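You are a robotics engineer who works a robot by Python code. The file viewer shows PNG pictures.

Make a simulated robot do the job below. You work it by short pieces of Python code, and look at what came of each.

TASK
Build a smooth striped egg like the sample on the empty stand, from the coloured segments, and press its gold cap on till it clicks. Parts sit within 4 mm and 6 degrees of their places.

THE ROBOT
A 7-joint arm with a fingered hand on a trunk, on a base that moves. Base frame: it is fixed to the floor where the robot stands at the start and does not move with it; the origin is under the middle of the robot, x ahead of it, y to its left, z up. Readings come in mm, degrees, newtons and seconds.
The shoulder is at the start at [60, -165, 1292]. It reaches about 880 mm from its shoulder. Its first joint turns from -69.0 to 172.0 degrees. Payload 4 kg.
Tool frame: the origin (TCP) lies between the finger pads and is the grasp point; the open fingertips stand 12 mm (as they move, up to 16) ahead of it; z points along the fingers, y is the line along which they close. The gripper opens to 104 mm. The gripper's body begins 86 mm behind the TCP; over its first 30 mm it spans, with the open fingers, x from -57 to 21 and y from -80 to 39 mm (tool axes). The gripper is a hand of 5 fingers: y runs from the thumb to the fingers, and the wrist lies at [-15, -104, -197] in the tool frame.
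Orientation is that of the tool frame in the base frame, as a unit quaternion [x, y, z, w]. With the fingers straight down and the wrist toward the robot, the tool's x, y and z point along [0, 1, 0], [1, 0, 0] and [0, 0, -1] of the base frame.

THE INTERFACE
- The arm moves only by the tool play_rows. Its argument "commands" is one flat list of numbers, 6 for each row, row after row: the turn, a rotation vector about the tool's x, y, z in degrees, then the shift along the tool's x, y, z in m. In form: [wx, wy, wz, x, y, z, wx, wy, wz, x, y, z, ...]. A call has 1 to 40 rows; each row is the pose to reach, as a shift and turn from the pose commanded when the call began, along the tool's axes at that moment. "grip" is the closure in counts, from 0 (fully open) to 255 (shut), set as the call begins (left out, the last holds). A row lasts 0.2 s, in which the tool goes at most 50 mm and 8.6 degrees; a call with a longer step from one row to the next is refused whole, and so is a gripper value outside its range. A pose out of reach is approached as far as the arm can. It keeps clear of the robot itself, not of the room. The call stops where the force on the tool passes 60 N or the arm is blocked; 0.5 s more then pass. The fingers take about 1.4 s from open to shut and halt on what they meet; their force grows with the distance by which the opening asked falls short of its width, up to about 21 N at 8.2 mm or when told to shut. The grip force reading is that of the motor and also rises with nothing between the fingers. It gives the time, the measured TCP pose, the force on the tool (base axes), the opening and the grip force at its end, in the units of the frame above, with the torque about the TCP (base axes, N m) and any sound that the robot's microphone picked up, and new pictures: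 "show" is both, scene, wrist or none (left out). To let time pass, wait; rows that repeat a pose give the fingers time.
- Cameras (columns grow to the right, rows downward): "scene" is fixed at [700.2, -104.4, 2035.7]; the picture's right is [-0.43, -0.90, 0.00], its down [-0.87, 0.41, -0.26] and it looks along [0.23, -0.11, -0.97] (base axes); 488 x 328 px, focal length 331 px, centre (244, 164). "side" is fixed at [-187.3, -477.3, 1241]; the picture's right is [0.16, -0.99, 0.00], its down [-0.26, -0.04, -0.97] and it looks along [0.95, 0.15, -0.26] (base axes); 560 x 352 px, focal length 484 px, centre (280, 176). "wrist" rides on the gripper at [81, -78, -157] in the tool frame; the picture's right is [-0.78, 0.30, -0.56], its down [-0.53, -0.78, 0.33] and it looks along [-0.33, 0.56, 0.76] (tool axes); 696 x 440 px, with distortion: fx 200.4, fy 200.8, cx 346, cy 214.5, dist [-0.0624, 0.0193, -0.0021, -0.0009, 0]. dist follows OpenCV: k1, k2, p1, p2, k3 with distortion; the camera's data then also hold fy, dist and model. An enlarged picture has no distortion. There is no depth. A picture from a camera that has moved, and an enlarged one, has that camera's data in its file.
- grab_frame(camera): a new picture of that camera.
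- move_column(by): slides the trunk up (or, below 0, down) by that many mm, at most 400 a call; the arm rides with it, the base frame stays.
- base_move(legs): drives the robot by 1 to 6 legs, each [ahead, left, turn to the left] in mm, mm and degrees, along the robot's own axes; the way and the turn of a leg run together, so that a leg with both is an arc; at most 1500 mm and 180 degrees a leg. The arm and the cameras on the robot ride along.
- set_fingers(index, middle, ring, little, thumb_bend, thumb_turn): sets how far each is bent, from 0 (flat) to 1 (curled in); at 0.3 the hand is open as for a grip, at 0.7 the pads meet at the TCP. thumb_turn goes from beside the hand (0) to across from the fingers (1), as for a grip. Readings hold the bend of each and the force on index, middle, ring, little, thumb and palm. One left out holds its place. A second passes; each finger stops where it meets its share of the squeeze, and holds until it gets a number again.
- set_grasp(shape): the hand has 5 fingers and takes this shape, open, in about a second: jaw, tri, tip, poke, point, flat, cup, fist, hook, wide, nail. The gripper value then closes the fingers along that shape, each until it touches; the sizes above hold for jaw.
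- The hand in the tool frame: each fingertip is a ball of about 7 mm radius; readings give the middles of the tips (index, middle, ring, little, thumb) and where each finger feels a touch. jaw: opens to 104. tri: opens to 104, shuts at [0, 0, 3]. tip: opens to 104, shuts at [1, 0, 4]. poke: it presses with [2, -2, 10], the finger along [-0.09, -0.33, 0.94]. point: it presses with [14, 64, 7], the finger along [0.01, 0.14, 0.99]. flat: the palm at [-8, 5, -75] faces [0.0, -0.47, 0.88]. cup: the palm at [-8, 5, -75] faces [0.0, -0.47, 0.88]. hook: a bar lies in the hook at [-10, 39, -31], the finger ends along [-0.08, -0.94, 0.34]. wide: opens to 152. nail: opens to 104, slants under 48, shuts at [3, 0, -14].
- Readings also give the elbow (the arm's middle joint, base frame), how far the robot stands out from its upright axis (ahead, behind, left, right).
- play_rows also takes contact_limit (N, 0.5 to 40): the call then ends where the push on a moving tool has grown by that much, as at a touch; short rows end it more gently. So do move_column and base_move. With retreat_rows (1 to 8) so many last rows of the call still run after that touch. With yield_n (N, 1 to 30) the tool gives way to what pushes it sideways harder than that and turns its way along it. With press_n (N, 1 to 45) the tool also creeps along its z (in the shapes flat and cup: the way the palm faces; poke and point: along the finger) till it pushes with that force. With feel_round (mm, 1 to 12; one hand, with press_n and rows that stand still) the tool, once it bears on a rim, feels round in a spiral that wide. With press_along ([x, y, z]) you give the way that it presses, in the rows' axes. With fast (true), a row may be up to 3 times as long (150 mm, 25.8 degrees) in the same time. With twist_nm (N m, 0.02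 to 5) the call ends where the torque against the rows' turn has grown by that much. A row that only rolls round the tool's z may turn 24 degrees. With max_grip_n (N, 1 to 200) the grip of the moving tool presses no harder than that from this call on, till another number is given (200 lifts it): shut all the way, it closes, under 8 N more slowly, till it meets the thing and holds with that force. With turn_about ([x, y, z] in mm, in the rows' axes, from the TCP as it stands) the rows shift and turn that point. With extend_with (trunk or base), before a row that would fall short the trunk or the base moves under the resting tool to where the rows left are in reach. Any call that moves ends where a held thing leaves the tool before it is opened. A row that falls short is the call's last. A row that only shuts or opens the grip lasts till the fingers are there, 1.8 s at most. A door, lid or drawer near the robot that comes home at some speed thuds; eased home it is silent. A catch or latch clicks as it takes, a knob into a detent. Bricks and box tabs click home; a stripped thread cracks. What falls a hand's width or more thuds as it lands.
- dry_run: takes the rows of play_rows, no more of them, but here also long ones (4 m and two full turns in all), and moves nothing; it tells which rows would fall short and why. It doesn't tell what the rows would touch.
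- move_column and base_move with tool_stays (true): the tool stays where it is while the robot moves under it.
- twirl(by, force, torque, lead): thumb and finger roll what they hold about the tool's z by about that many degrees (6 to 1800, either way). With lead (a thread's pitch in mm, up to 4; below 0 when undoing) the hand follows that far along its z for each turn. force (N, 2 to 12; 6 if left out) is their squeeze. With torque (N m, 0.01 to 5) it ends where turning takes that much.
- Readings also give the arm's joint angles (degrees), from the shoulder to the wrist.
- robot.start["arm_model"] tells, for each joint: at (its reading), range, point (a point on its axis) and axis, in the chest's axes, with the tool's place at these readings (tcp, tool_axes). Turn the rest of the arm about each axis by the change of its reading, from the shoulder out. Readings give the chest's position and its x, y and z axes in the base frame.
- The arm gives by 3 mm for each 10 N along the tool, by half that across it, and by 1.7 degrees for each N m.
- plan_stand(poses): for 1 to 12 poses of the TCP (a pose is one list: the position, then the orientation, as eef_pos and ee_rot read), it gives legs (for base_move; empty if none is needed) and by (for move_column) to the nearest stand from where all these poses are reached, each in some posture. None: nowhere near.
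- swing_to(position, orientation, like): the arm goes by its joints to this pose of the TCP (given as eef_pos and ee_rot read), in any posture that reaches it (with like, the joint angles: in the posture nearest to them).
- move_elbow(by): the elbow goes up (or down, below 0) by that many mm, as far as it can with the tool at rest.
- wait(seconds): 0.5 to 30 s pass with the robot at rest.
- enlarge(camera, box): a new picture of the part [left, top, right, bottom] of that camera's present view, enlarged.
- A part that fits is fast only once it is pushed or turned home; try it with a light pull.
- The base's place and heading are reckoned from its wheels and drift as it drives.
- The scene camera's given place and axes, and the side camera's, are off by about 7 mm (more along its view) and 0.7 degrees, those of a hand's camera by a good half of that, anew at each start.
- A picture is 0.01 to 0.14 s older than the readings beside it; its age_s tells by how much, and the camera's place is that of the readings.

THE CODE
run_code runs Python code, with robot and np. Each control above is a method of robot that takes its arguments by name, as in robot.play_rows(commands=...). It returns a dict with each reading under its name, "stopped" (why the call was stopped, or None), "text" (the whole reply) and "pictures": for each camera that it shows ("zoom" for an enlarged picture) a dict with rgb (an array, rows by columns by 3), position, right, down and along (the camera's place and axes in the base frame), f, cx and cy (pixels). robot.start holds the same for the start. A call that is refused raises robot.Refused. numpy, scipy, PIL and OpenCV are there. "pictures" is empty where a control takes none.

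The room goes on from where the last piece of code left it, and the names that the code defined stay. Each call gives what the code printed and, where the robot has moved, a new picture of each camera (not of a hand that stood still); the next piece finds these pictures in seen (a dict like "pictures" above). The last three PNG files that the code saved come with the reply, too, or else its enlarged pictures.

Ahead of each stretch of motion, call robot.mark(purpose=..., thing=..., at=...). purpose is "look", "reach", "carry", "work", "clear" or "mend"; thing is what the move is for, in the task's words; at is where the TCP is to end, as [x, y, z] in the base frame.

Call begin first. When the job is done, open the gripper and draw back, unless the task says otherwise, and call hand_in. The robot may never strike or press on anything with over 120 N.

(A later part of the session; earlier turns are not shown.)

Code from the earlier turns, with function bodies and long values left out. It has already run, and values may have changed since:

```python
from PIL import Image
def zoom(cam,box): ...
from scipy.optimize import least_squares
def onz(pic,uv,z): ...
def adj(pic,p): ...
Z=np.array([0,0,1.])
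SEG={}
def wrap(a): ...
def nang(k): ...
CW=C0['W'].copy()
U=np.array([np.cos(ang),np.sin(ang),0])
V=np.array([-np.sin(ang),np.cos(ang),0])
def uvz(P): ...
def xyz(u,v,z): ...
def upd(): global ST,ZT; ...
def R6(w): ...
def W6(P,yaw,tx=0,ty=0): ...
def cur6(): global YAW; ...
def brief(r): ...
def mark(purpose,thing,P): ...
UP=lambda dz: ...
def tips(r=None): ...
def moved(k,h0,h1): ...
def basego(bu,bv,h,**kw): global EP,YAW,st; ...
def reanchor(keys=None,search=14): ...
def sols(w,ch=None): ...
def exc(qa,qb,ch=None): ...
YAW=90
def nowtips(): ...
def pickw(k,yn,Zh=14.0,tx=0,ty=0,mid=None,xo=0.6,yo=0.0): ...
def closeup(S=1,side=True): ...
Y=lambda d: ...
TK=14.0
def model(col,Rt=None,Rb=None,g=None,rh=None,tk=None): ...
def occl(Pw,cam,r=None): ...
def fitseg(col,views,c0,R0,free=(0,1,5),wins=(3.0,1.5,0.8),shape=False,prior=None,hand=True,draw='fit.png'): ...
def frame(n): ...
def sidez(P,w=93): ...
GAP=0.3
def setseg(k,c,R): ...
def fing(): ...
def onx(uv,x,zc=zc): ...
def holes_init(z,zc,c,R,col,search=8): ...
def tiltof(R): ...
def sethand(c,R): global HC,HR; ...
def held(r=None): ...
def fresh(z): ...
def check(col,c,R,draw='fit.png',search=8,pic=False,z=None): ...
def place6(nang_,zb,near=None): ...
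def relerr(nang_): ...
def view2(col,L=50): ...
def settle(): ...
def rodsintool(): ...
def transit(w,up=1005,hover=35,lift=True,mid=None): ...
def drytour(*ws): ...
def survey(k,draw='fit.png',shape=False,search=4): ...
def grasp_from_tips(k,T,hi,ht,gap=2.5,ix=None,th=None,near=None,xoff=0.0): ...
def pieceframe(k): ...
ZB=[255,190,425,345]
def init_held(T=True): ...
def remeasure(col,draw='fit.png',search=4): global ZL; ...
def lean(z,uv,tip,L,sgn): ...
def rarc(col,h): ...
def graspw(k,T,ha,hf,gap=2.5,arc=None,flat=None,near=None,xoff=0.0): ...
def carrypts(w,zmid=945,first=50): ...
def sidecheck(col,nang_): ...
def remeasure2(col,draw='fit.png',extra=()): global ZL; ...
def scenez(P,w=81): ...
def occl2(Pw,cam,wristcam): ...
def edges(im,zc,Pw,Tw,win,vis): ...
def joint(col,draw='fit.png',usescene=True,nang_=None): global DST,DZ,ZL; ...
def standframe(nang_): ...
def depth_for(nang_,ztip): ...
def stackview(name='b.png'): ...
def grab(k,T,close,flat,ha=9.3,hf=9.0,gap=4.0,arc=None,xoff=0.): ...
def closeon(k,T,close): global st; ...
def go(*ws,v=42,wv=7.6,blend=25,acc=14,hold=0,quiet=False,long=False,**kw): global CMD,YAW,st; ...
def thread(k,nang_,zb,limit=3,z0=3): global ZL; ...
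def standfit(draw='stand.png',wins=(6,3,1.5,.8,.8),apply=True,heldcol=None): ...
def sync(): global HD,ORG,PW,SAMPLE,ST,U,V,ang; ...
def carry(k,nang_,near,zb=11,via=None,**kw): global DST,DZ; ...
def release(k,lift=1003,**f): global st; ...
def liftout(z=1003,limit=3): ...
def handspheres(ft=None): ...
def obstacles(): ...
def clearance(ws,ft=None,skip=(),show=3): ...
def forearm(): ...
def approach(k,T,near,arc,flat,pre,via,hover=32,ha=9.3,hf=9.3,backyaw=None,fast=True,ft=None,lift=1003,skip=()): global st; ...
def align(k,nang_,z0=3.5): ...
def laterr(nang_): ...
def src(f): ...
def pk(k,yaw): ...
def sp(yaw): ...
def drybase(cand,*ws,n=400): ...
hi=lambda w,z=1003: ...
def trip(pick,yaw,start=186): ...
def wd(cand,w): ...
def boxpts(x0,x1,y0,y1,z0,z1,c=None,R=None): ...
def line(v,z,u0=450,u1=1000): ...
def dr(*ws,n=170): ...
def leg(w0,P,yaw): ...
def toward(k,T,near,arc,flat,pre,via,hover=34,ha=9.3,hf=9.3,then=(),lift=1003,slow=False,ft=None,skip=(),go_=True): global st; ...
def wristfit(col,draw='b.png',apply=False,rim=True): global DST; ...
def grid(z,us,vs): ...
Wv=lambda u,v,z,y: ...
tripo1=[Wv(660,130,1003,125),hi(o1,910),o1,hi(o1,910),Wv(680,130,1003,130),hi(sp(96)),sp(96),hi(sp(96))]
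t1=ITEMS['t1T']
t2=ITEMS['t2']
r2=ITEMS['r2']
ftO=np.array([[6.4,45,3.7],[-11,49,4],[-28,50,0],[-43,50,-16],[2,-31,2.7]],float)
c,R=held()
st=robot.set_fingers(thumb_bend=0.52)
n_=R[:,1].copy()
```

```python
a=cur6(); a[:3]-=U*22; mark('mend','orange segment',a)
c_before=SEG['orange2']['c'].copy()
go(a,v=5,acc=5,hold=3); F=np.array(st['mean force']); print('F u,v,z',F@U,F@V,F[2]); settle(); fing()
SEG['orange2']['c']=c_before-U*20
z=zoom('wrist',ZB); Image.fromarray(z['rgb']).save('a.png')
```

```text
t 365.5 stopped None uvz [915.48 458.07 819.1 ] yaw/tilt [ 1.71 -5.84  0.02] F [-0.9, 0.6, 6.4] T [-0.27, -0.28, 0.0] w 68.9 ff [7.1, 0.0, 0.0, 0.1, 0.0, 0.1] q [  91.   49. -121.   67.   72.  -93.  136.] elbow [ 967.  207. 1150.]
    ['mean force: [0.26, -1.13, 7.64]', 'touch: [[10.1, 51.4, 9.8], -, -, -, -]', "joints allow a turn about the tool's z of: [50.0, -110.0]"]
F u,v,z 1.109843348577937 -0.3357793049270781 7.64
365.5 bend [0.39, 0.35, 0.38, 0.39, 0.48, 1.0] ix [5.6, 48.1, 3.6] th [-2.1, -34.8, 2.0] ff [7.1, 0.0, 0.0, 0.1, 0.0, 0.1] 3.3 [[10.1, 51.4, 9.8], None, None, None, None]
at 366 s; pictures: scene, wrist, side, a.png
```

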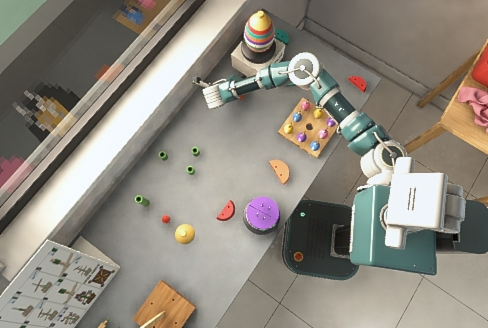

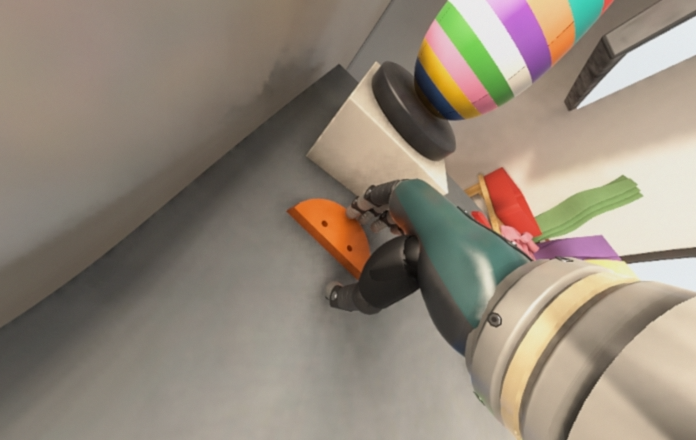

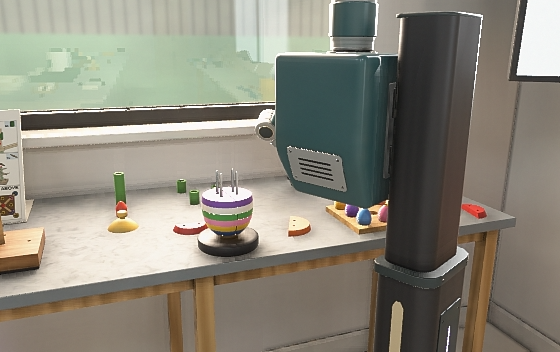

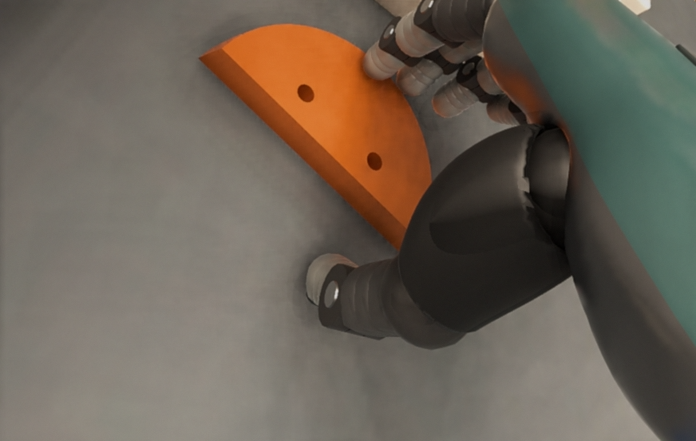

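```python
def refind(k,z,uv0,uv1,h=14):
    zc=adj(z,CW); h0,h1=onz(zc,np.array(uv0,float),ZT+h),onz(zc,np.array(uv1,float),ZT+h); moved(k,h0,h1); print('hole distance',np.linalg.norm(h1-h0).round(2),uvz(SEG[k]['c']),nang(k))
refind('orange2',z,(306,93),(374,161)); survey('orange2'); pieceframe('orange2'); print(uvz(SEG['orange2']['c']),nang('orange2'))
print(robot.start['text'][:3000])
```

```text
hole distance 36.16 [922.51 473.37 814.63] -13.318483980917735
orange2 n 146 med 0.09 inl 0.99 moved by [-0.2  1.2  1.3] 0.32 top h 15.3
tips in piece frame [[-1.6, 42.7, 4.1], [12.8, 52.1, 2.9], [30.6, 53.0, 6.7], [44.2, 55.0, 23.6], [26.9, -35.2, -2.7]]
[921.41 473.82 815.97] -13.000107442161656
time: 0.0
eef_pos: [334.9, -400.4, 1128.4]
ee_rot: [0.707, 0.707, 0.001, -0.001]
force: [-0.2, 0.1, -0.5]
torque: [-0.02, 0.01, -0.03]
width: 103.8
finger_force: 0.1
shape: jaw
bend: [0.3, 0.3, 0.3, 0.3, 0.3, 0.97]
finger forces: [0.1, 0.0, 0.0, 0.0, 0.0, 0.0]
fingertips: [[5.8, 58.2, 3.8], [-11.7, 59.0, 3.6], [-28.2, 59.0, -0.2], [-43.2, 56.6, -18.7], [-0.6, -58.7, 2.2]]
joint angles: [10.9, 147.1, -49.6, 132.9, 10.0, 6.0, 113.0]
elbow: [21.4, -362.4, 1567.5]
trunk travel left (down, up): [-787.0, 123.0]
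robot x, y, heading: [0.7, 2.0, -0.0]
stands out: [411.0, 240.0, 240.0, 465.0]
chest position: [0.5, -4.7, 1291.2]
chest axes: [[1.0, 0.0, -0.0006], [0.0, 1.0, 0.0034], [0.0006, -0.0034, 1.0]]
at 366 s; pictures: fit.png
```

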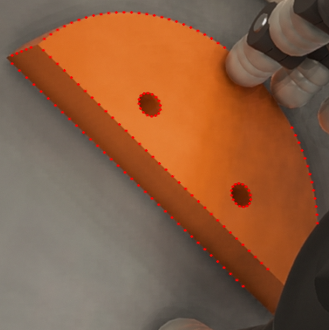

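```python
def graspw(k,T,ha,hf,gap=2.5,arc=None,flat=None,near=None,xoff=0.0,ty=None):
    ft=np.array(st['fingertips']); fa,ff=(ft[0],ft[4]) if T else (ft[4],ft[0]); ty=TY if ty is None else ty
    arc=fa if arc is None else np.array(arc,float); flat=ff if flat is None else np.array(flat,float)
    g=SEG[k]; n=g['n']; col=k[:-1]; d=n if T else -n; z0=g['c'][2]-TK; nr=YAW if near is None else near
    yaw0=np.degrees(np.arctan2(d@V,d@U)); yaw0=nr+wrap(yaw0-nr)
    def f(a):
        v=R6([0,0,0,a[0],a[1],ty])@(arc-flat); return [v@np.cross(d,Z),v[2]-(ha-hf)]
    a=least_squares(f,[yaw0,0]).x; R=R6([0,0,0,a[0],a[1],ty])
    P=g['c']+n*(rarc(col,ha)+gap)+np.cross(n,Z)*xoff; P[2]=z0+ha
    return W6(P-R@arc,a[0],a[1],ty),(R@(fa-ff))@n-(rarc(col,ha)-GAP+7)-gap
TY=7
SEG['orange2']['c'][2]=ZT+14
ftO=np.array([[5.6,44.5,3.4],[-10.6,48.9,3.4],[-28.1,50.1,1.1],[-41.8,50.3,-15.9],[-2.1,-34.8,2.0]])
w,free=graspw('orange2',True,10.8,8.5,gap=2.5,arc=ftO[0],flat=(3.8,-19,2.7)); print(uvz(w[:3]),w[3:],free)
print('tip heights',((w[:3]+ftO@R6(w).T)[:,2]-ZT).round(1))
print(clearance([cur6(),w+UP(18),w],ft=ftO,show=4)); print(dr(w+UP(18),w,w+UP(60),Wv(720,300,1000,55),hi(sp(96)),sp(96)))
```

```text
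[935.58 465.77 812.17] [-14.54  -2.51   7.  ] 15.993919462901431
tip heights [10.8  9.   9.2 24.4  7.8]
clearance [('sill', 22), ('box', 24), ('sample', 46), ('wall', 46)]
22.083558451542388
every row is in reach
at 366 s; pictures: scene, wrist, side
```

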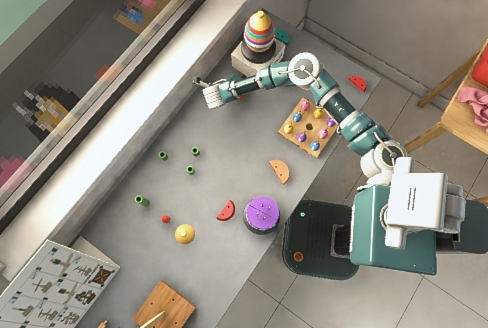

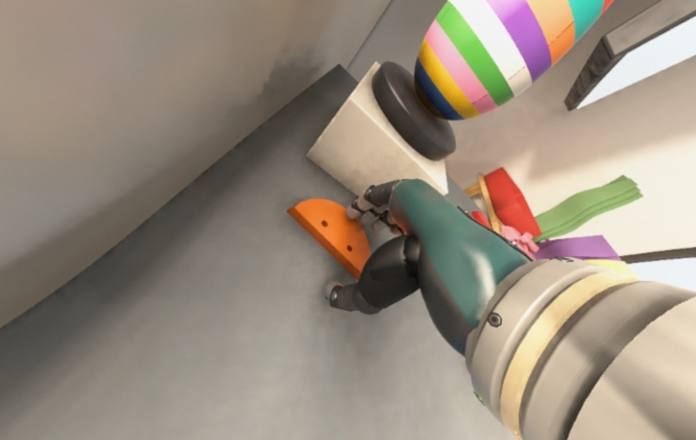

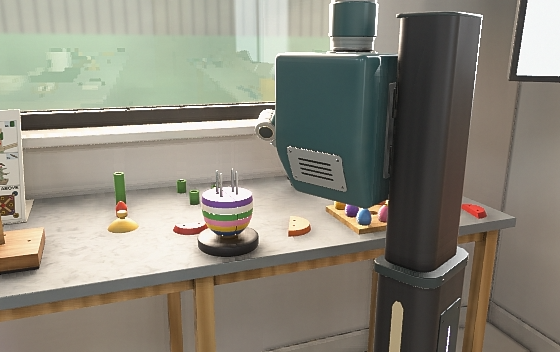

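```python
mark('mend','orange segment',w); CMD=None
go(cur6()+UP(14),w+UP(23),v=14,wv=5,blend=5,hold=1); settle(); fing(); survey('orange2'); pieceframe('orange2'); print(st['fingertips'])
```

```text
t 367.2 stopped None uvz [937.74 464.34 830.8 ] yaw/tilt [-14.72  -1.91   6.57] F [1.2, -0.5, -0.5] T [-0.01, 0.0, -0.01] w 62.4 ff [0.0, 0.0, 0.1, 0.0, 0.0, 0.0] q [  91.   52. -117.   64.   75.  -95.  148.] elbow [ 976.  200. 1148.]
    ["joints allow a turn about the tool's z of: [50.0, -120.0]"]
367.2 bend [0.4, 0.38, 0.38, 0.39, 0.49, 1.0] ix [7.4, 45.8, 4.7] th [-2.0, -31.2, 2.9] ff [0.0, 0.0, 0.1, 0.0, 0.0, 0.0] 0.0 None
orange2 n 132 med 0.11 inl 0.98 moved by [ 0.1 -1.  -0.2] -0.11 top h 13.8
tips in piece frame [[-2.2, 62.7, 12.8], [16.5, 65.6, 11.1], [33.6, 66.0, 12.3], [49.2, 65.3, 27.6], [5.1, -14.5, 11.3]]
[[7.4, 45.8, 4.7], [-11.3, 49.2, 4.3], [-28.1, 50.1, 1.1], [-41.8, 50.3, -15.9], [-2.0, -31.2, 2.9]]
at 367 s; pictures: scene, wrist, side, fit.png
```

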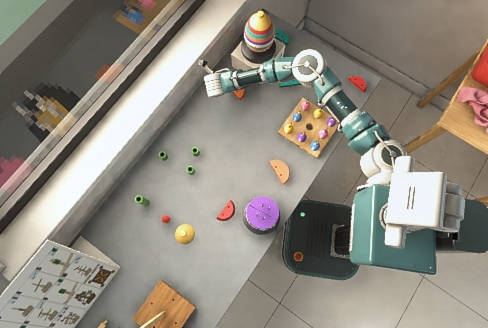

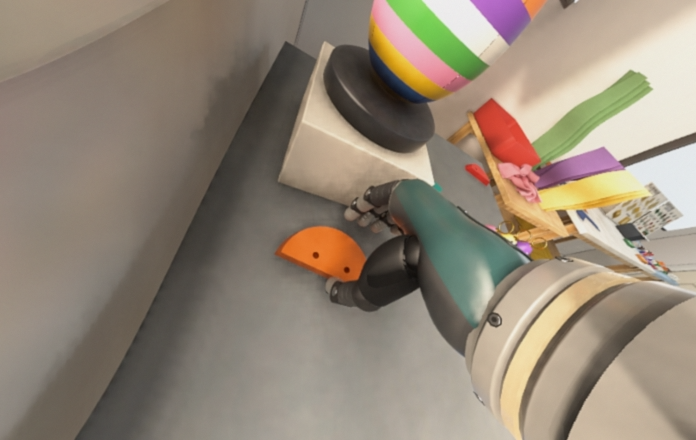

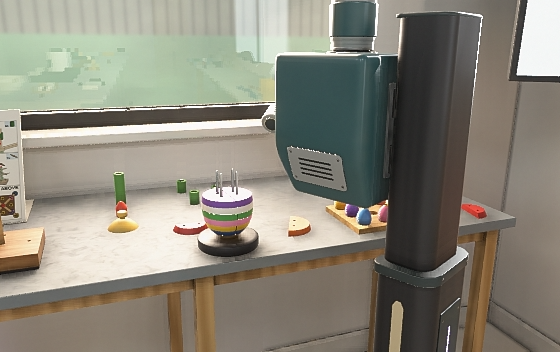

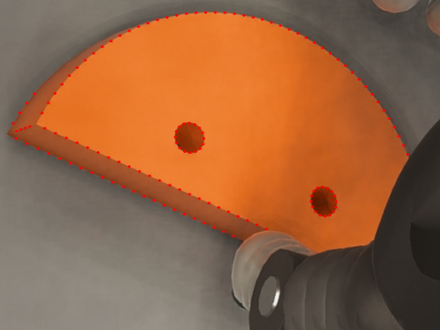

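```python
def down(k,T,ha,hf,flat,gap=2.5,arc=None,xoff=0.):
    w,free=graspw(k,T,ha,hf,gap=gap,flat=flat,arc=arc,xoff=xoff); print(uvz(w[:3]),w[3:],'room at the flat face',round(free,1)); assert free>2.5
    mark('reach',k[:-1]+' segment',w); go(w+UP(min(14,cur6()[2]-w[2]-2)),w,v=10,blend=4,hold=2,quiet=True); settle(); print('err',(cur6()-w).round(1),st['force'],st['finger forces'])
    survey(k,draw=None); pieceframe(k); return (tips()-SEG[k]['c'])@frame(SEG[k]['n'])
t=down('orange2',True,10.5,8.5,(1.5,-19,2.7))
if 8.5<t[0,2]+14<11.6: closeon('orange2',True,dict(thumb_bend=0.655)); brief(st)
```

```text
[935.07 466.74 812.43] [-18.31  -2.89   7.  ] room at the flat face 10.4
err [ 1.   1.2  0.8  0.2 -0.2  0.2] [0.4, 0.5, -0.4] [0.0, 0.0, 0.1, 0.0, 0.0, 0.1]
orange2 n 135 med 0.12 inl 1.0 moved by [-0.   0.7  0.7] 0.2 top h 14.5
tips in piece frame [[-1.1, 60.3, -3.3], [17.8, 62.0, -5.0], [34.9, 61.3, -3.9], [50.5, 59.2, 11.2], [1.2, -17.2, -6.7]]
369.6 bend [0.38, 0.38, 0.38, 0.39, 0.64, 1.0] ix [7.1, 49.0, 3.9] th [2.6, -12.9, 1.6] ff [1.5, 0.0, 0.0, 0.0, 1.4, 0.0] 1.8 [[5.4, 42.4, 4.9], None, None, None, [2.5, -7.1, 1.8]]
n 113 med 0.08 inl 0.99 arc up / roll [-2.  -0.4] top h 16.5 tips in piece frame [[-0.4, 53.9, -2.4], [0.6, -8.1, -6.1]]
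slip [-0.43  3.32  1.09] [-2.01  0.39 -0.9 ]
t 369.6 stopped None uvz [934.89 468.24 813.25] yaw/tilt [-18.1   -3.03   7.19] F [-0.3, -0.2, -0.3] T [-0.02, -0.03, -0.01] w 46.7 ff [1.5, 0.0, 0.0, 0.0, 1.4, 0.0] q [  91.   48. -122.   59.   79.  -94.  150.] elbow [ 958.  206. 1139.]
    ['mean force: [-0.31, -0.21, -0.05]', 'touch: [[5.4, 42.4, 4.9], -, -, -, [2.5, -7.1, 1.8]]']
at 370 s; pictures: scene, wrist, side, fit.png
```

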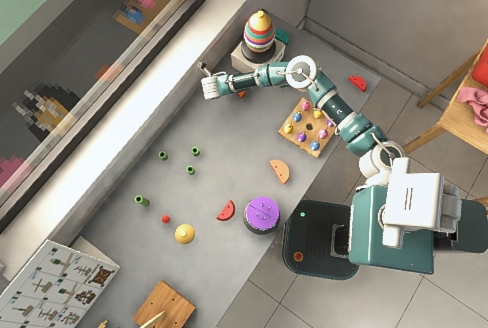

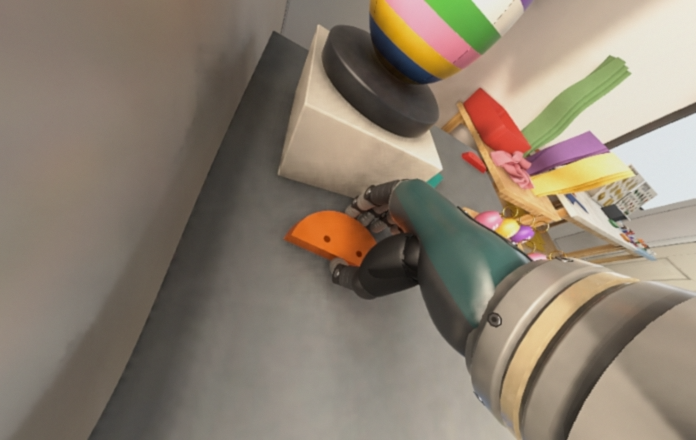

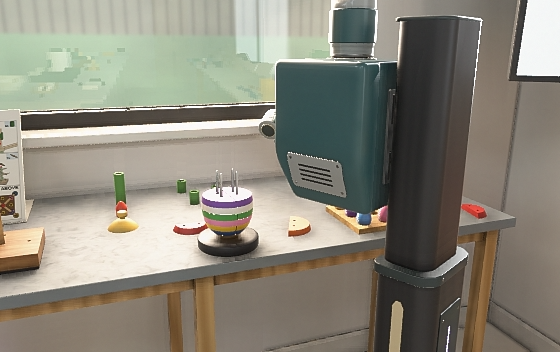

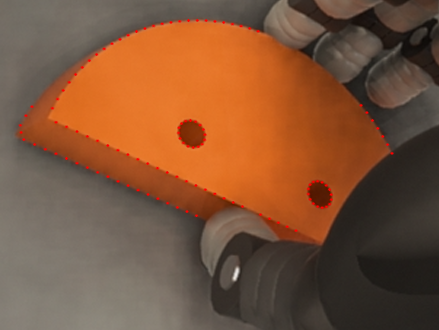

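```python
mark('carry','orange segment',cur6()+UP(10))
st=robot.wait(seconds=0.5); fing()
go(cur6()+UP(9),v=3,acc=3,quiet=True); settle(); fing(); remeasure('orange',search=5)
```

```text
370.1 bend [0.38, 0.38, 0.38, 0.39, 0.62, 1.0] ix [7.1, 49.0, 3.9] th [2.1, -12.6, 0.8] ff [2.0, 0.0, 0.1, 0.1, 1.9, 0.0] 2.4 [[6.2, 43.3, 3.8], None, None, None, [2.0, -6.8, 1.1]]
371.2 bend [0.38, 0.38, 0.38, 0.39, 0.62, 1.0] ix [7.1, 49.0, 3.9] th [2.1, -12.6, 0.8] ff [1.9, 0.0, 0.1, 0.0, 1.8, 0.0] 1.7 [[5.3, 43.3, 4.0], None, None, None, [2.1, -6.6, 1.7]]
n 117 med 0.09 inl 0.98 arc up / roll [-3.8 -0.6] top h 27.2 tips in piece frame [[-0.4, 53.7, -2.2], [1.4, -8.0, -7.0]]
slip [-0.15  0.28  1.41] [-1.74  0.28 -0.18]
at 371 s; pictures: scene, wrist, side, fit.png
```

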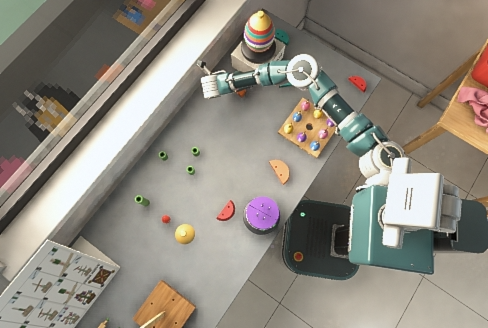

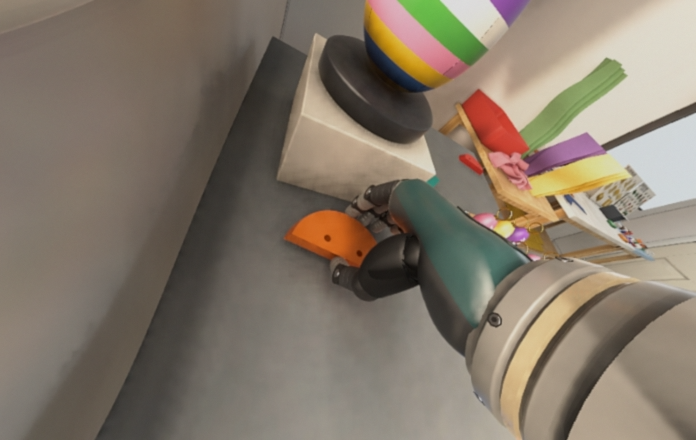

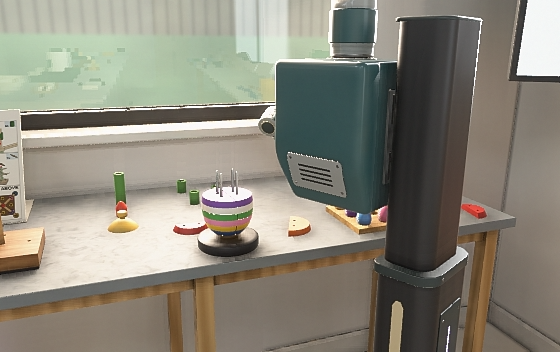

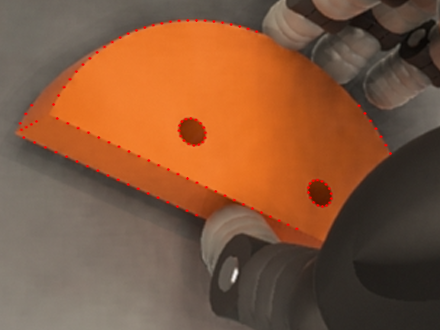

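```python
st=robot.set_fingers(thumb_bend=0.675); fing(); settle(); remeasure('orange',search=5); fing()
```

```text
372.1 bend [0.38, 0.38, 0.38, 0.39, 0.69, 1.0] ix [7.1, 48.7, 4.3] th [2.0, -11.8, 4.7] ff [2.3, 0.3, 0.0, 0.1, 2.7, 0.0] 2.6 [[5.6, 44.0, 5.8], [-9.5, 43.3, 5.8], None, None, [2.3, -5.2, 3.3]]
n 111 med 0.09 inl 0.95 arc up / roll [0.  0.2] top h 23.3 tips in piece frame [[-0.4, 52.2, -2.5], [1.3, -8.4, -6.7]]
slip [-0.25  1.22 -3.58] [ 3.77 -0.78 -0.2 ]
372.1 bend [0.38, 0.38, 0.38, 0.39, 0.69, 1.0] ix [7.1, 48.7, 4.3] th [2.0, -11.8, 4.7] ff [2.3, 0.3, 0.0, 0.1, 2.7, 0.0] 2.6 [[5.6, 44.0, 5.8], [-9.5, 43.3, 5.8], None, None, [2.3, -5.2, 3.3]]
at 372 s; pictures: scene, wrist, side, fit.png
```

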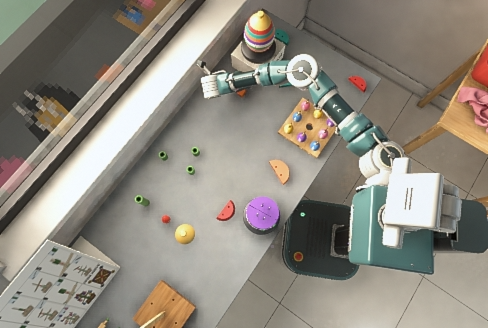

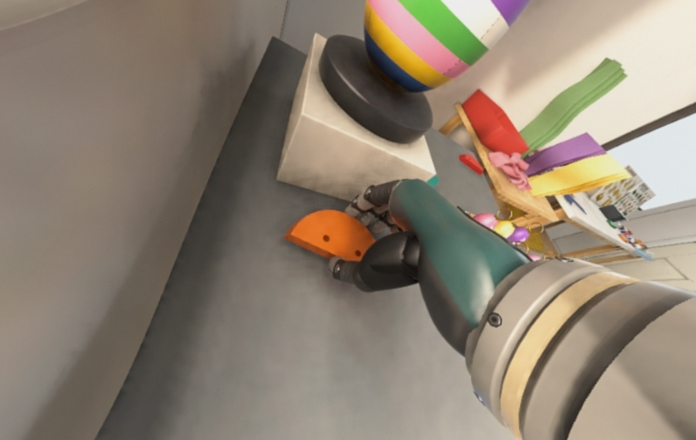

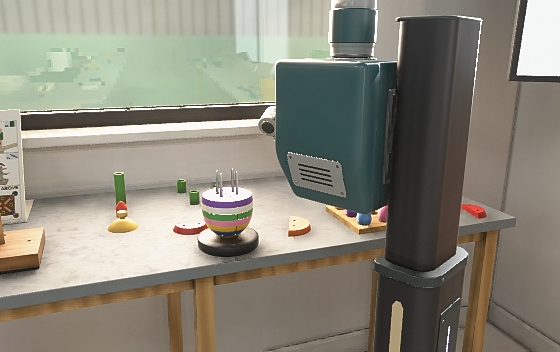

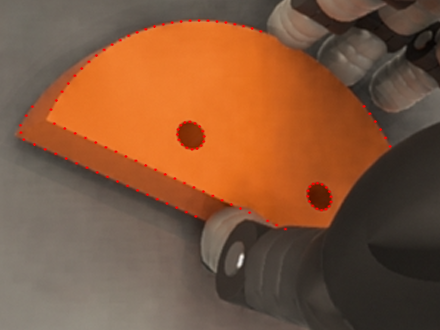

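```python
via=[W6(xyz(850,400,940),0,-3,7),W6(xyz(660,220,1005),65,-3,7)]
print(clearance([cur6(),cur6()+UP(45),*via,place6(90,21,near=96)],show=4))
carry('orange2',90,96,via=via,first=45)
```

```text
clearance [('rods', 19), ('box', 21), ('sill', 25), ('sample', 44)]
19.030671137543436
every row is in reach
t 377.5 stopped None uvz [578.07  87.88 997.9 ] yaw/tilt [93.33 -2.73  7.48] F [-0.3, 0.0, 0.2] T [-0.02, -0.01, 0.03] w 46.2 ff [2.2, 0.2, 0.0, 0.0, 2.7, 0.0] q [ 117.   25. -101.  143.   75.  -98.  142.] elbow [ 836.  194. 1286.]
    ['mean force: [0.02, -0.06, -0.22]', 'touch: [[5.5, 43.5, 4.9], -, -, -, [2.1, -6.6, 3.3]]', "joints allow a turn about the tool's z of: [40.0, 0.0]"]
377.5 bend [0.38, 0.38, 0.38, 0.39, 0.69, 1.0] ix [7.1, 48.7, 4.3] th [2.0, -11.8, 4.7] ff [2.2, 0.2, 0.0, 0.0, 2.7, 0.0] 2.5 [[5.5, 43.5, 4.9], None, None, None, [2.1, -6.6, 3.3]]
pts [117, 133, 89] 31 inl 0.96 arm offset [1.82 0.04 0.49] sd [0.22 0.09 0.33] slip [-0.13  0.15 -0.49] [-0.23 -0.38  0.08]
rel. to stand (chord, n, underside over tips) [ 0.56 -2.52 11.99] rot [-0.46 -0.15  0.11]
at 378 s; pictures: scene, wrist, side, fit.png
```

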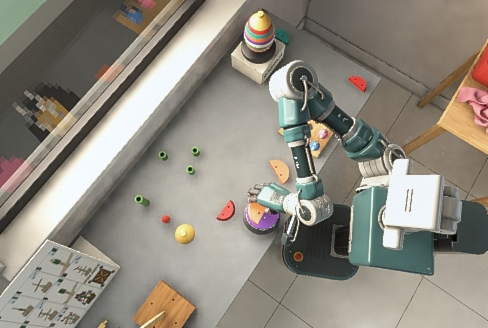

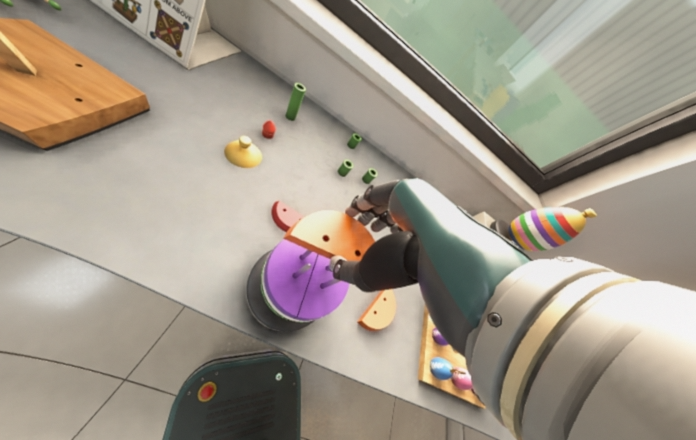

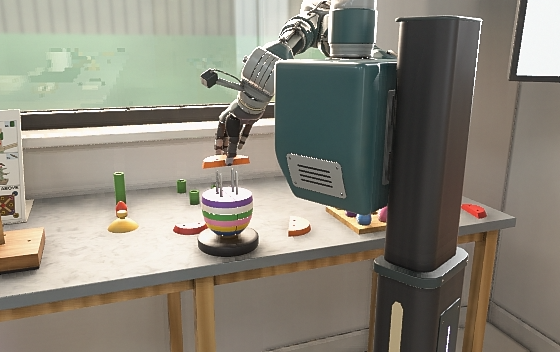

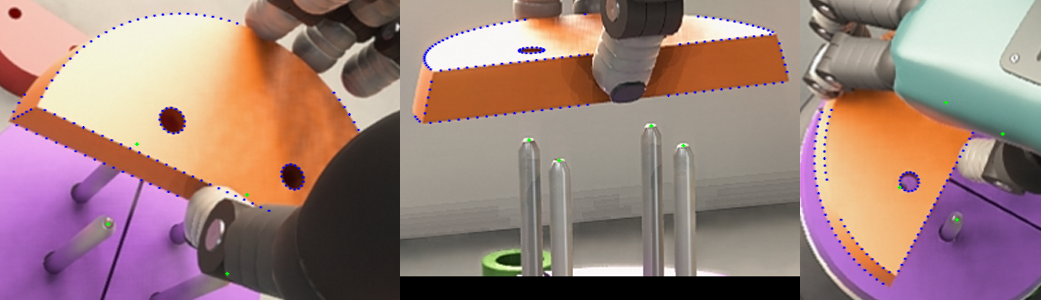

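```python
t=dr(place6(90,3.5),place6(90,-46)); print(t); assert 'every row' in t
align('orange2',90); e=laterr(90); print(e)
if e<1.2: thread('orange2',90,-45,limit=2.0,z0=2)
```

```text
every row is in reach
pts [117, 133, 91] 22 inl 0.97 arm offset [ 1.33  0.83 -0.07] sd [0.22 0.09 0.32] slip [ 0.01 -0.   -0.02] [ 0.01 -0.01 -0.01]
rel. to stand (chord, n, underside over tips) [ 0.15 -0.02  2.46] rot [-0.11  0.09  0.18]
0.15395867978867073
t 381.0 stopped None uvz [577.16  89.1  941.4 ] yaw/tilt [93.48 -3.04  7.64] F [-0.7, -0.1, -0.6] T [0.02, 0.0, -0.02] w 46.2 ff [2.2, 0.3, 0.0, 0.0, 2.7, 0.0] q [ 110.   22. -110.  144.   63.  -97.  149.] elbow [ 809.  206. 1251.]
    ['touch: [[5.6, 44.0, 5.2], -, -, -, [1.7, -4.9, 4.4]]', "joints allow a turn about the tool's z of: [30.0, 0.0]"]
381.0 bend [0.38, 0.38, 0.38, 0.39, 0.69, 1.0] ix [7.1, 48.7, 4.3] th [2.0, -11.8, 4.7] ff [2.2, 0.3, 0.0, 0.0, 2.7, 0.0] 2.4 [[5.6, 44.0, 5.2], None, None, None, [1.7, -4.9, 4.4]]
rel. to stand (chord, n, underside over tips) [  0.17  -0.89 -44.29] rot [-0.1   0.16  0.12]
rod tips in tool [[27.0, 10.0, -28.0], [26.0, -14.0, -29.0], [-8.0, 12.0, -32.0], [-9.0, -11.0, -34.0]]
at 381 s; pictures: scene, wrist, side, b.png
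```

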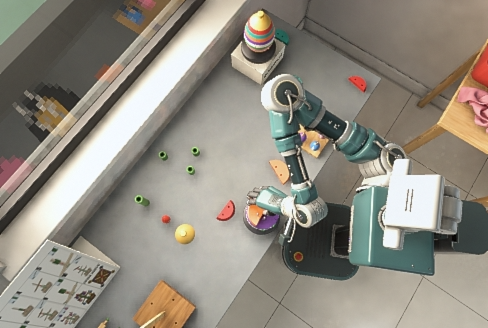

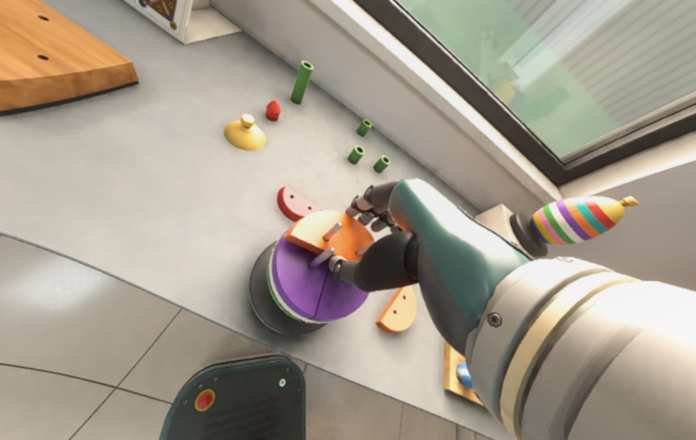

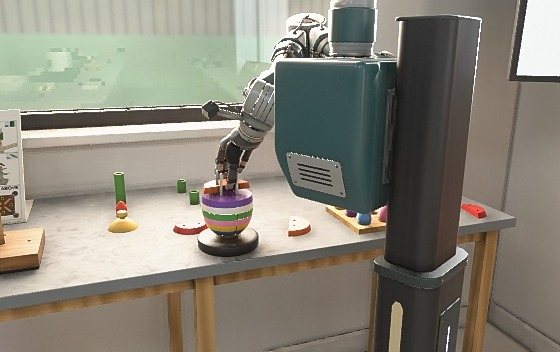

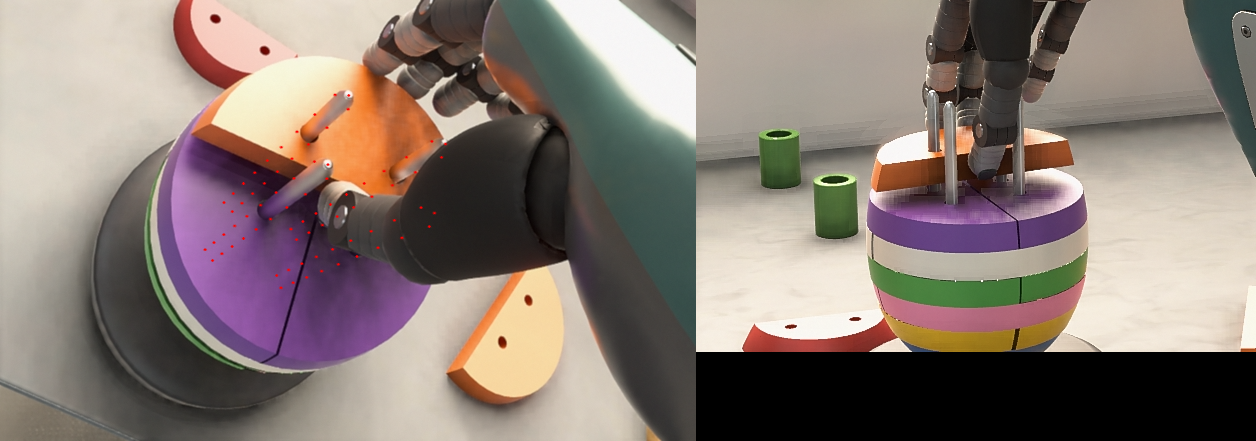

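```python
release('orange2',index=0.33,middle=0.25,ring=0.25,little=0.25,thumb_bend=0.57); settle(); print(uvz(st['chest position']))
tript1=[Wv(820,300,1003,70),hi(t1,930),t1,hi(t1,930),Wv(820,300,1003,90),Wv(650,200,1003,150),hi(sp(186)),sp(186),hi(sp(186))]
tript2=[Wv(900,280,1020,183),Wv(1200,300,980,181),hi(t2,900),t2,hi(t2,900),Wv(1200,300,980,181),Wv(900,280,1020,183),hi(sp(186)),sp(186),hi(sp(186))]
tripr2=[Wv(900,280,1020,183),Wv(1200,200,980,175),hi(r2,900),r2,hi(r2,900),Wv(1150,250,980,160),Wv(850,260,1020,120),hi(sp(96)),sp(96),hi(sp(96))]
for cand in [(1060,-250,50,1160),(1020,-250,45,1160),(1000,-240,30,1140),(1060,-250,40,1160),(1060,-250,40,1220)]:
    print(cand,wd(cand,t2),wd(cand,r2)[0])
    print('  o1,t1,t2',drybase(cand,hi(sp(96)),*tripo1,*tript1,*tript2,n=150))
    print('  r2',drybase(cand,hi(sp(96)),hi(sp(186)),*tripr2,n=150))
```

```text
382.3 bend [0.32, 0.25, 0.25, 0.25, 0.58, 1.0] ix [6.7, 54.7, 4.1] th [0.1, -28.1, 3.1] ff [0.0, 0.0, 0.0, 0.0, 0.0, 0.0] 0.0 None
[] [0.8, 0.7, -0.4]
[ 733.23 -239.7  1144.7 ]
(1060, -250, 50, 1160) (625, array([1118.,  -89., 1160.])) 321
Traceback (most recent call last):
  File "code164", line 7, in <module>
    print('  o1,t1,t2',drybase(cand,hi(sp(96)),*tripo1,*tript1,*tript2,n=150))
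                       ~~~~~~~^^^^^^^^^^^^^^^^^^^^^^^^^^^^^^^^^^^^^^^^^^^^^^^
  File "code113", line 4, in drybase
    r=robot.dry_run(commands=rows(np.array(o))); t=r['text'].split('fingertips')[0].strip(); return t[:n].replace('\n',' / ')
Refused: row 25 goes too far
at 382 s; pictures: scene, wrist, side, b.png
```

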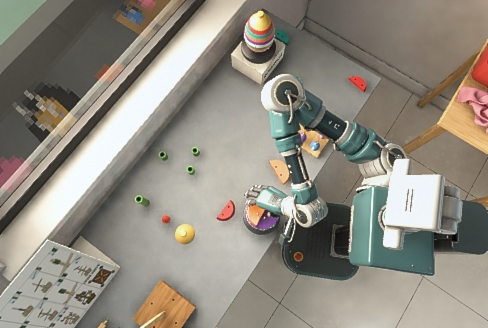

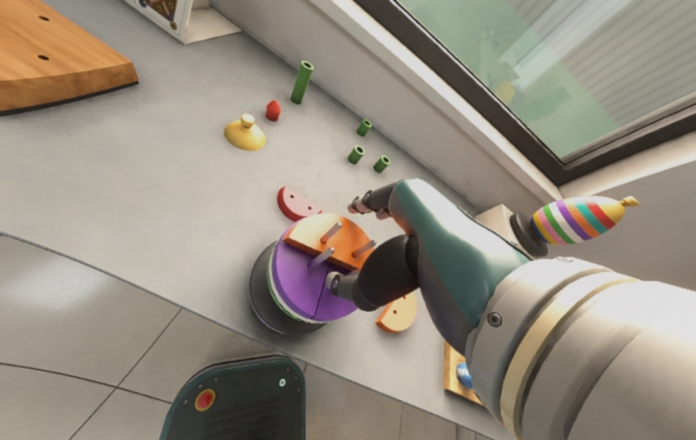

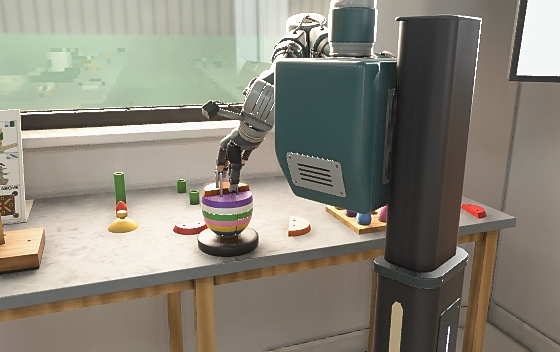

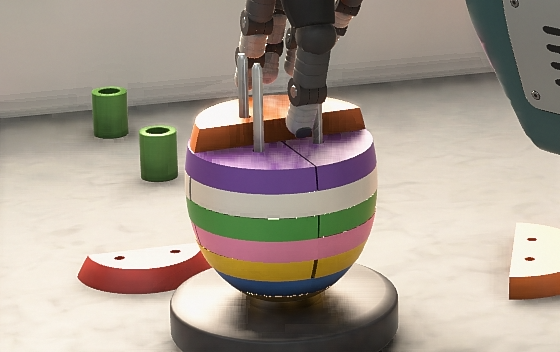

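```python
for cand in [(1060,-250,50,1150),(1020,-250,45,1150),(1000,-240,30,1140),(1060,-250,40,1150),(1060,-250,40,1220)]:
    print(cand,wd(cand,t2),wd(cand,r2)[0])
    print('  o1,t1',drybase(cand,hi(sp(96)),*tripo1,*tript1,n=110))
    print('  t2',drybase(cand,hi(sp(96)),hi(sp(186)),*tript2,n=110))
    print('  r2',drybase(cand,hi(sp(96)),hi(sp(186)),*tripr2,n=110))
```

```text
(1060, -250, 50, 1150) (622, array([1118.,  -89., 1150.])) 317
  o1,t1 every row is in reach
  t2 would fall short: row 2, 3 (row 2: joint 2, 3, 7 at its end (1 is at the shoulder); short by 1.0 mm and 178.0 
  r2 would fall short: row 2, 3, 5, 6, 7, 8, 10, 11, 12 (row 2: joint 2, 3, 7 at its end (1 is at the shoulder); sh
(1020, -250, 45, 1150) (637, array([1092.,  -95., 1150.])) 339
  o1,t1 every row is in reach
  t2 would fall short: row 2 (row 2: joint 2, 3, 7 at its end (1 is at the shoulder); short by 1.0 mm and 180.0 deg
  r2 would fall short: row 2, 5, 6, 7, 8, 10, 11, 12 (row 2: joint 2, 3, 7 at its end (1 is at the shoulder); short
(1000, -240, 30, 1140) (641, array([1109., -108., 1140.])) 329
  o1,t1 every row is in reach
  t2 every row is in reach
  r2 every row is in reach
(1060, -250, 40, 1150) (624, array([1145., -101., 1150.])) 303
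  o1,t1 every row is in reach
  t2 would fall short: row 2 (row 2: joint 2, 6 at its end (1 is at the shoulder); short by 2.0 mm and 214.0 degree
  r2 would fall short: row 2, 5, 7, 8, 9, 10, 11, 12 (row 2: joint 2, 6 at its end (1 is at the shoulder); short by
(1060, -250, 40, 1220) (644, array([1145., -101., 1220.])) 342
  o1,t1 every row is in reach
  t2 would fall short: row 2 (row 2: joint 2, 6 at its end (1 is at the shoulder); short by 1.0 mm and 214.0 degree
  r2 would fall short: row 2, 8, 9, 10, 11, 12 (row 2: joint 2, 6 at its end (1 is at the shoulder); short by 1.0 m
at 382 s; pictures: scene, wrist, side
```

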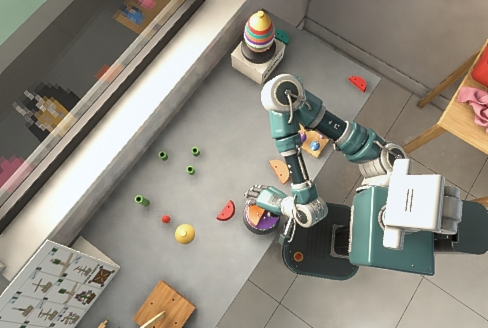

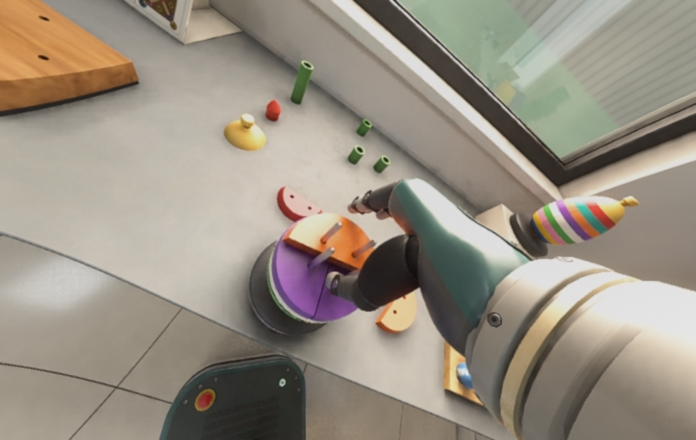

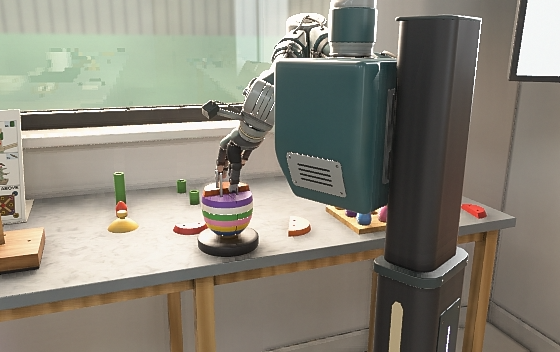

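```python
a=cur6(); a[2]=1003; go(a,v=18,acc=8,quiet=True); assert not st['stopped']
mark('reach','orange segment',SEG['orange1']['c'])
basego(1010,-242,30,tool_stays=True); CMD=None; settle(); brief(st)
print(uvz(st['chest position'])); b0=reanchor()
```

```text
t 390.1 stopped None uvz [ 580.56   87.6  1004.2 ] yaw/tilt [93.43 -3.4   7.71] F [-0.1, -1.1, -0.3] T [0.01, 0.01, 0.0] w 66.9 ff [0.0, 0.0, 0.1, 0.0, 0.0, 0.0] q [ 110.   -9. -102.   88.   73.  -92.  125.] elbow [ 903.  125. 1257.]
base [1011.82 -245.59    0.  ] 30.209409072225775
t 390.1 stopped None uvz [ 581.59   86.42 1001.7 ] yaw/tilt [93.45 -3.28  7.67] F [-0.1, -1.1, -0.3] T [0.01, 0.01, 0.0] w 66.9 ff [0.0, 0.0, 0.1, 0.0, 0.0, 0.0] q [ 110.   -9. -102.   88.   73.  -92.  125.] elbow [ 903.  125. 1257.]
[1010.64 -242.61 1145.9 ]
drift [ 1.17 -5.65  0.02] inliers 3 of 3
at 390 s; pictures: scene, wrist, side, 1052_zoom.png, 1053_zoom.png
```

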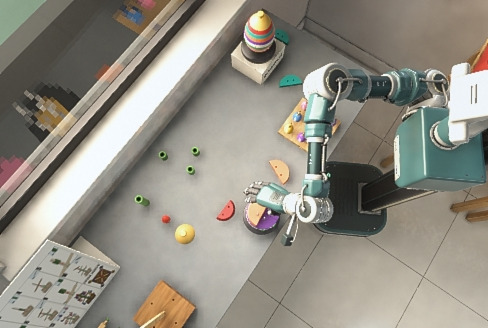

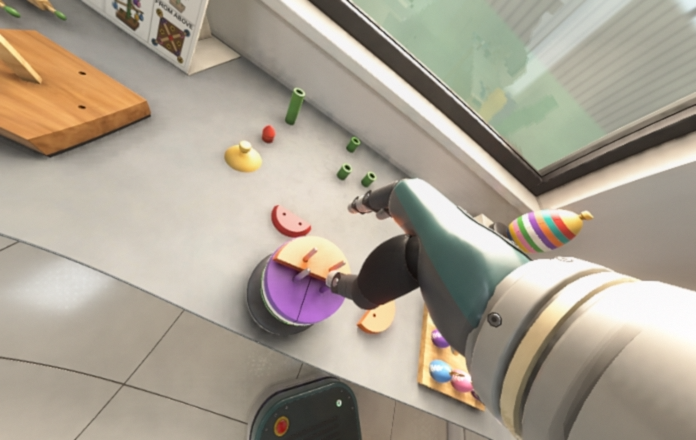

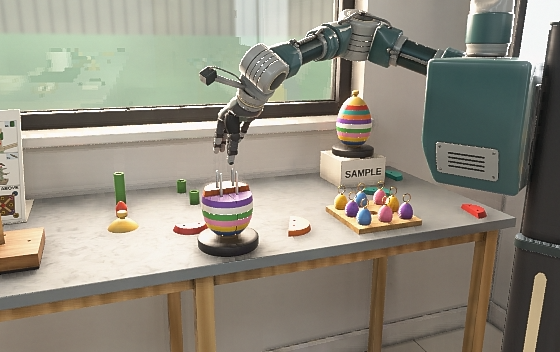

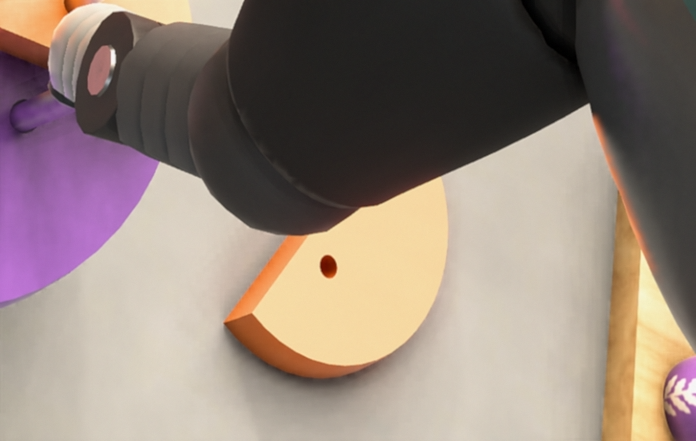

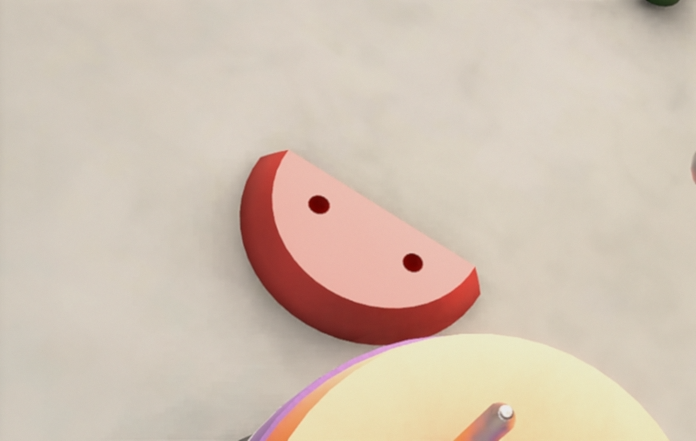

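```python
TY=0
ftF=np.array([[6.4,29.7,3.7],[-11,66,1.5],[-28,66,-2],[-43,62,-20],[0,-45,2.7]],float)
w=toward('orange1',False,155,(0,-45,2.7),(6.3,20,4),dict(index=0.52,thumb_bend=0.42),[Wv(690,115,1000,130)],ha=10.5,hf=8.5,then=[Wv(680,130,1003,130),hi(sp(91)),sp(91)],ft=ftF)
print(st['fingertips'])
```

```text
[756.64 130.4  813.35] [149.98   0.62   0.  ]
clearance [('rods', 22), ('egg', 53), ('trayeggs', 72)]
every row is in reach
t 395.8 stopped None uvz [758.04 129.86 848.2 ] yaw/tilt [150.08   0.69   0.11] F [-0.3, -0.6, -0.7] T [0.0, 0.06, -0.04] w 60.2 ff [0.0, 0.0, 0.1, 0.0, 0.0, 0.0] q [  90.   34. -109.  124.   42.  -60.   76.] elbow [1124.  234. 1138.]
    ["joints allow a turn about the tool's z of: [110.0, -40.0]"]
forearm to rods, sample [267.] [189.] elbow [1124.  234. 1138.]
395.8 bend [0.52, 0.25, 0.25, 0.25, 0.46, 0.99] ix [5.4, 31.0, 3.3] th [-2.3, -44.1, 3.3] ff [0.0, 0.0, 0.1, 0.0, 0.0, 0.0] 0.0 None
stand moved (u,v,deg) [0.   0.06 0.23] sd [0.13 0.08 0.3 ] pts [116, 114] inl 0.71
shape [-0.12 -0.08] z -0.14
orange1 n 149 med 0.13 inl 1.0 moved by [-1.3  0.6 -0.5] -0.0 top h 13.5
[[5.4, 31.0, 3.3], [-11.1, 67.9, 3.2], [-28.1, 66.8, -3.2], [-45.4, 61.4, -20.7], [-2.3, -44.1, 3.3]]
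at 396 s; pictures: scene, wrist, side, fit.png
```

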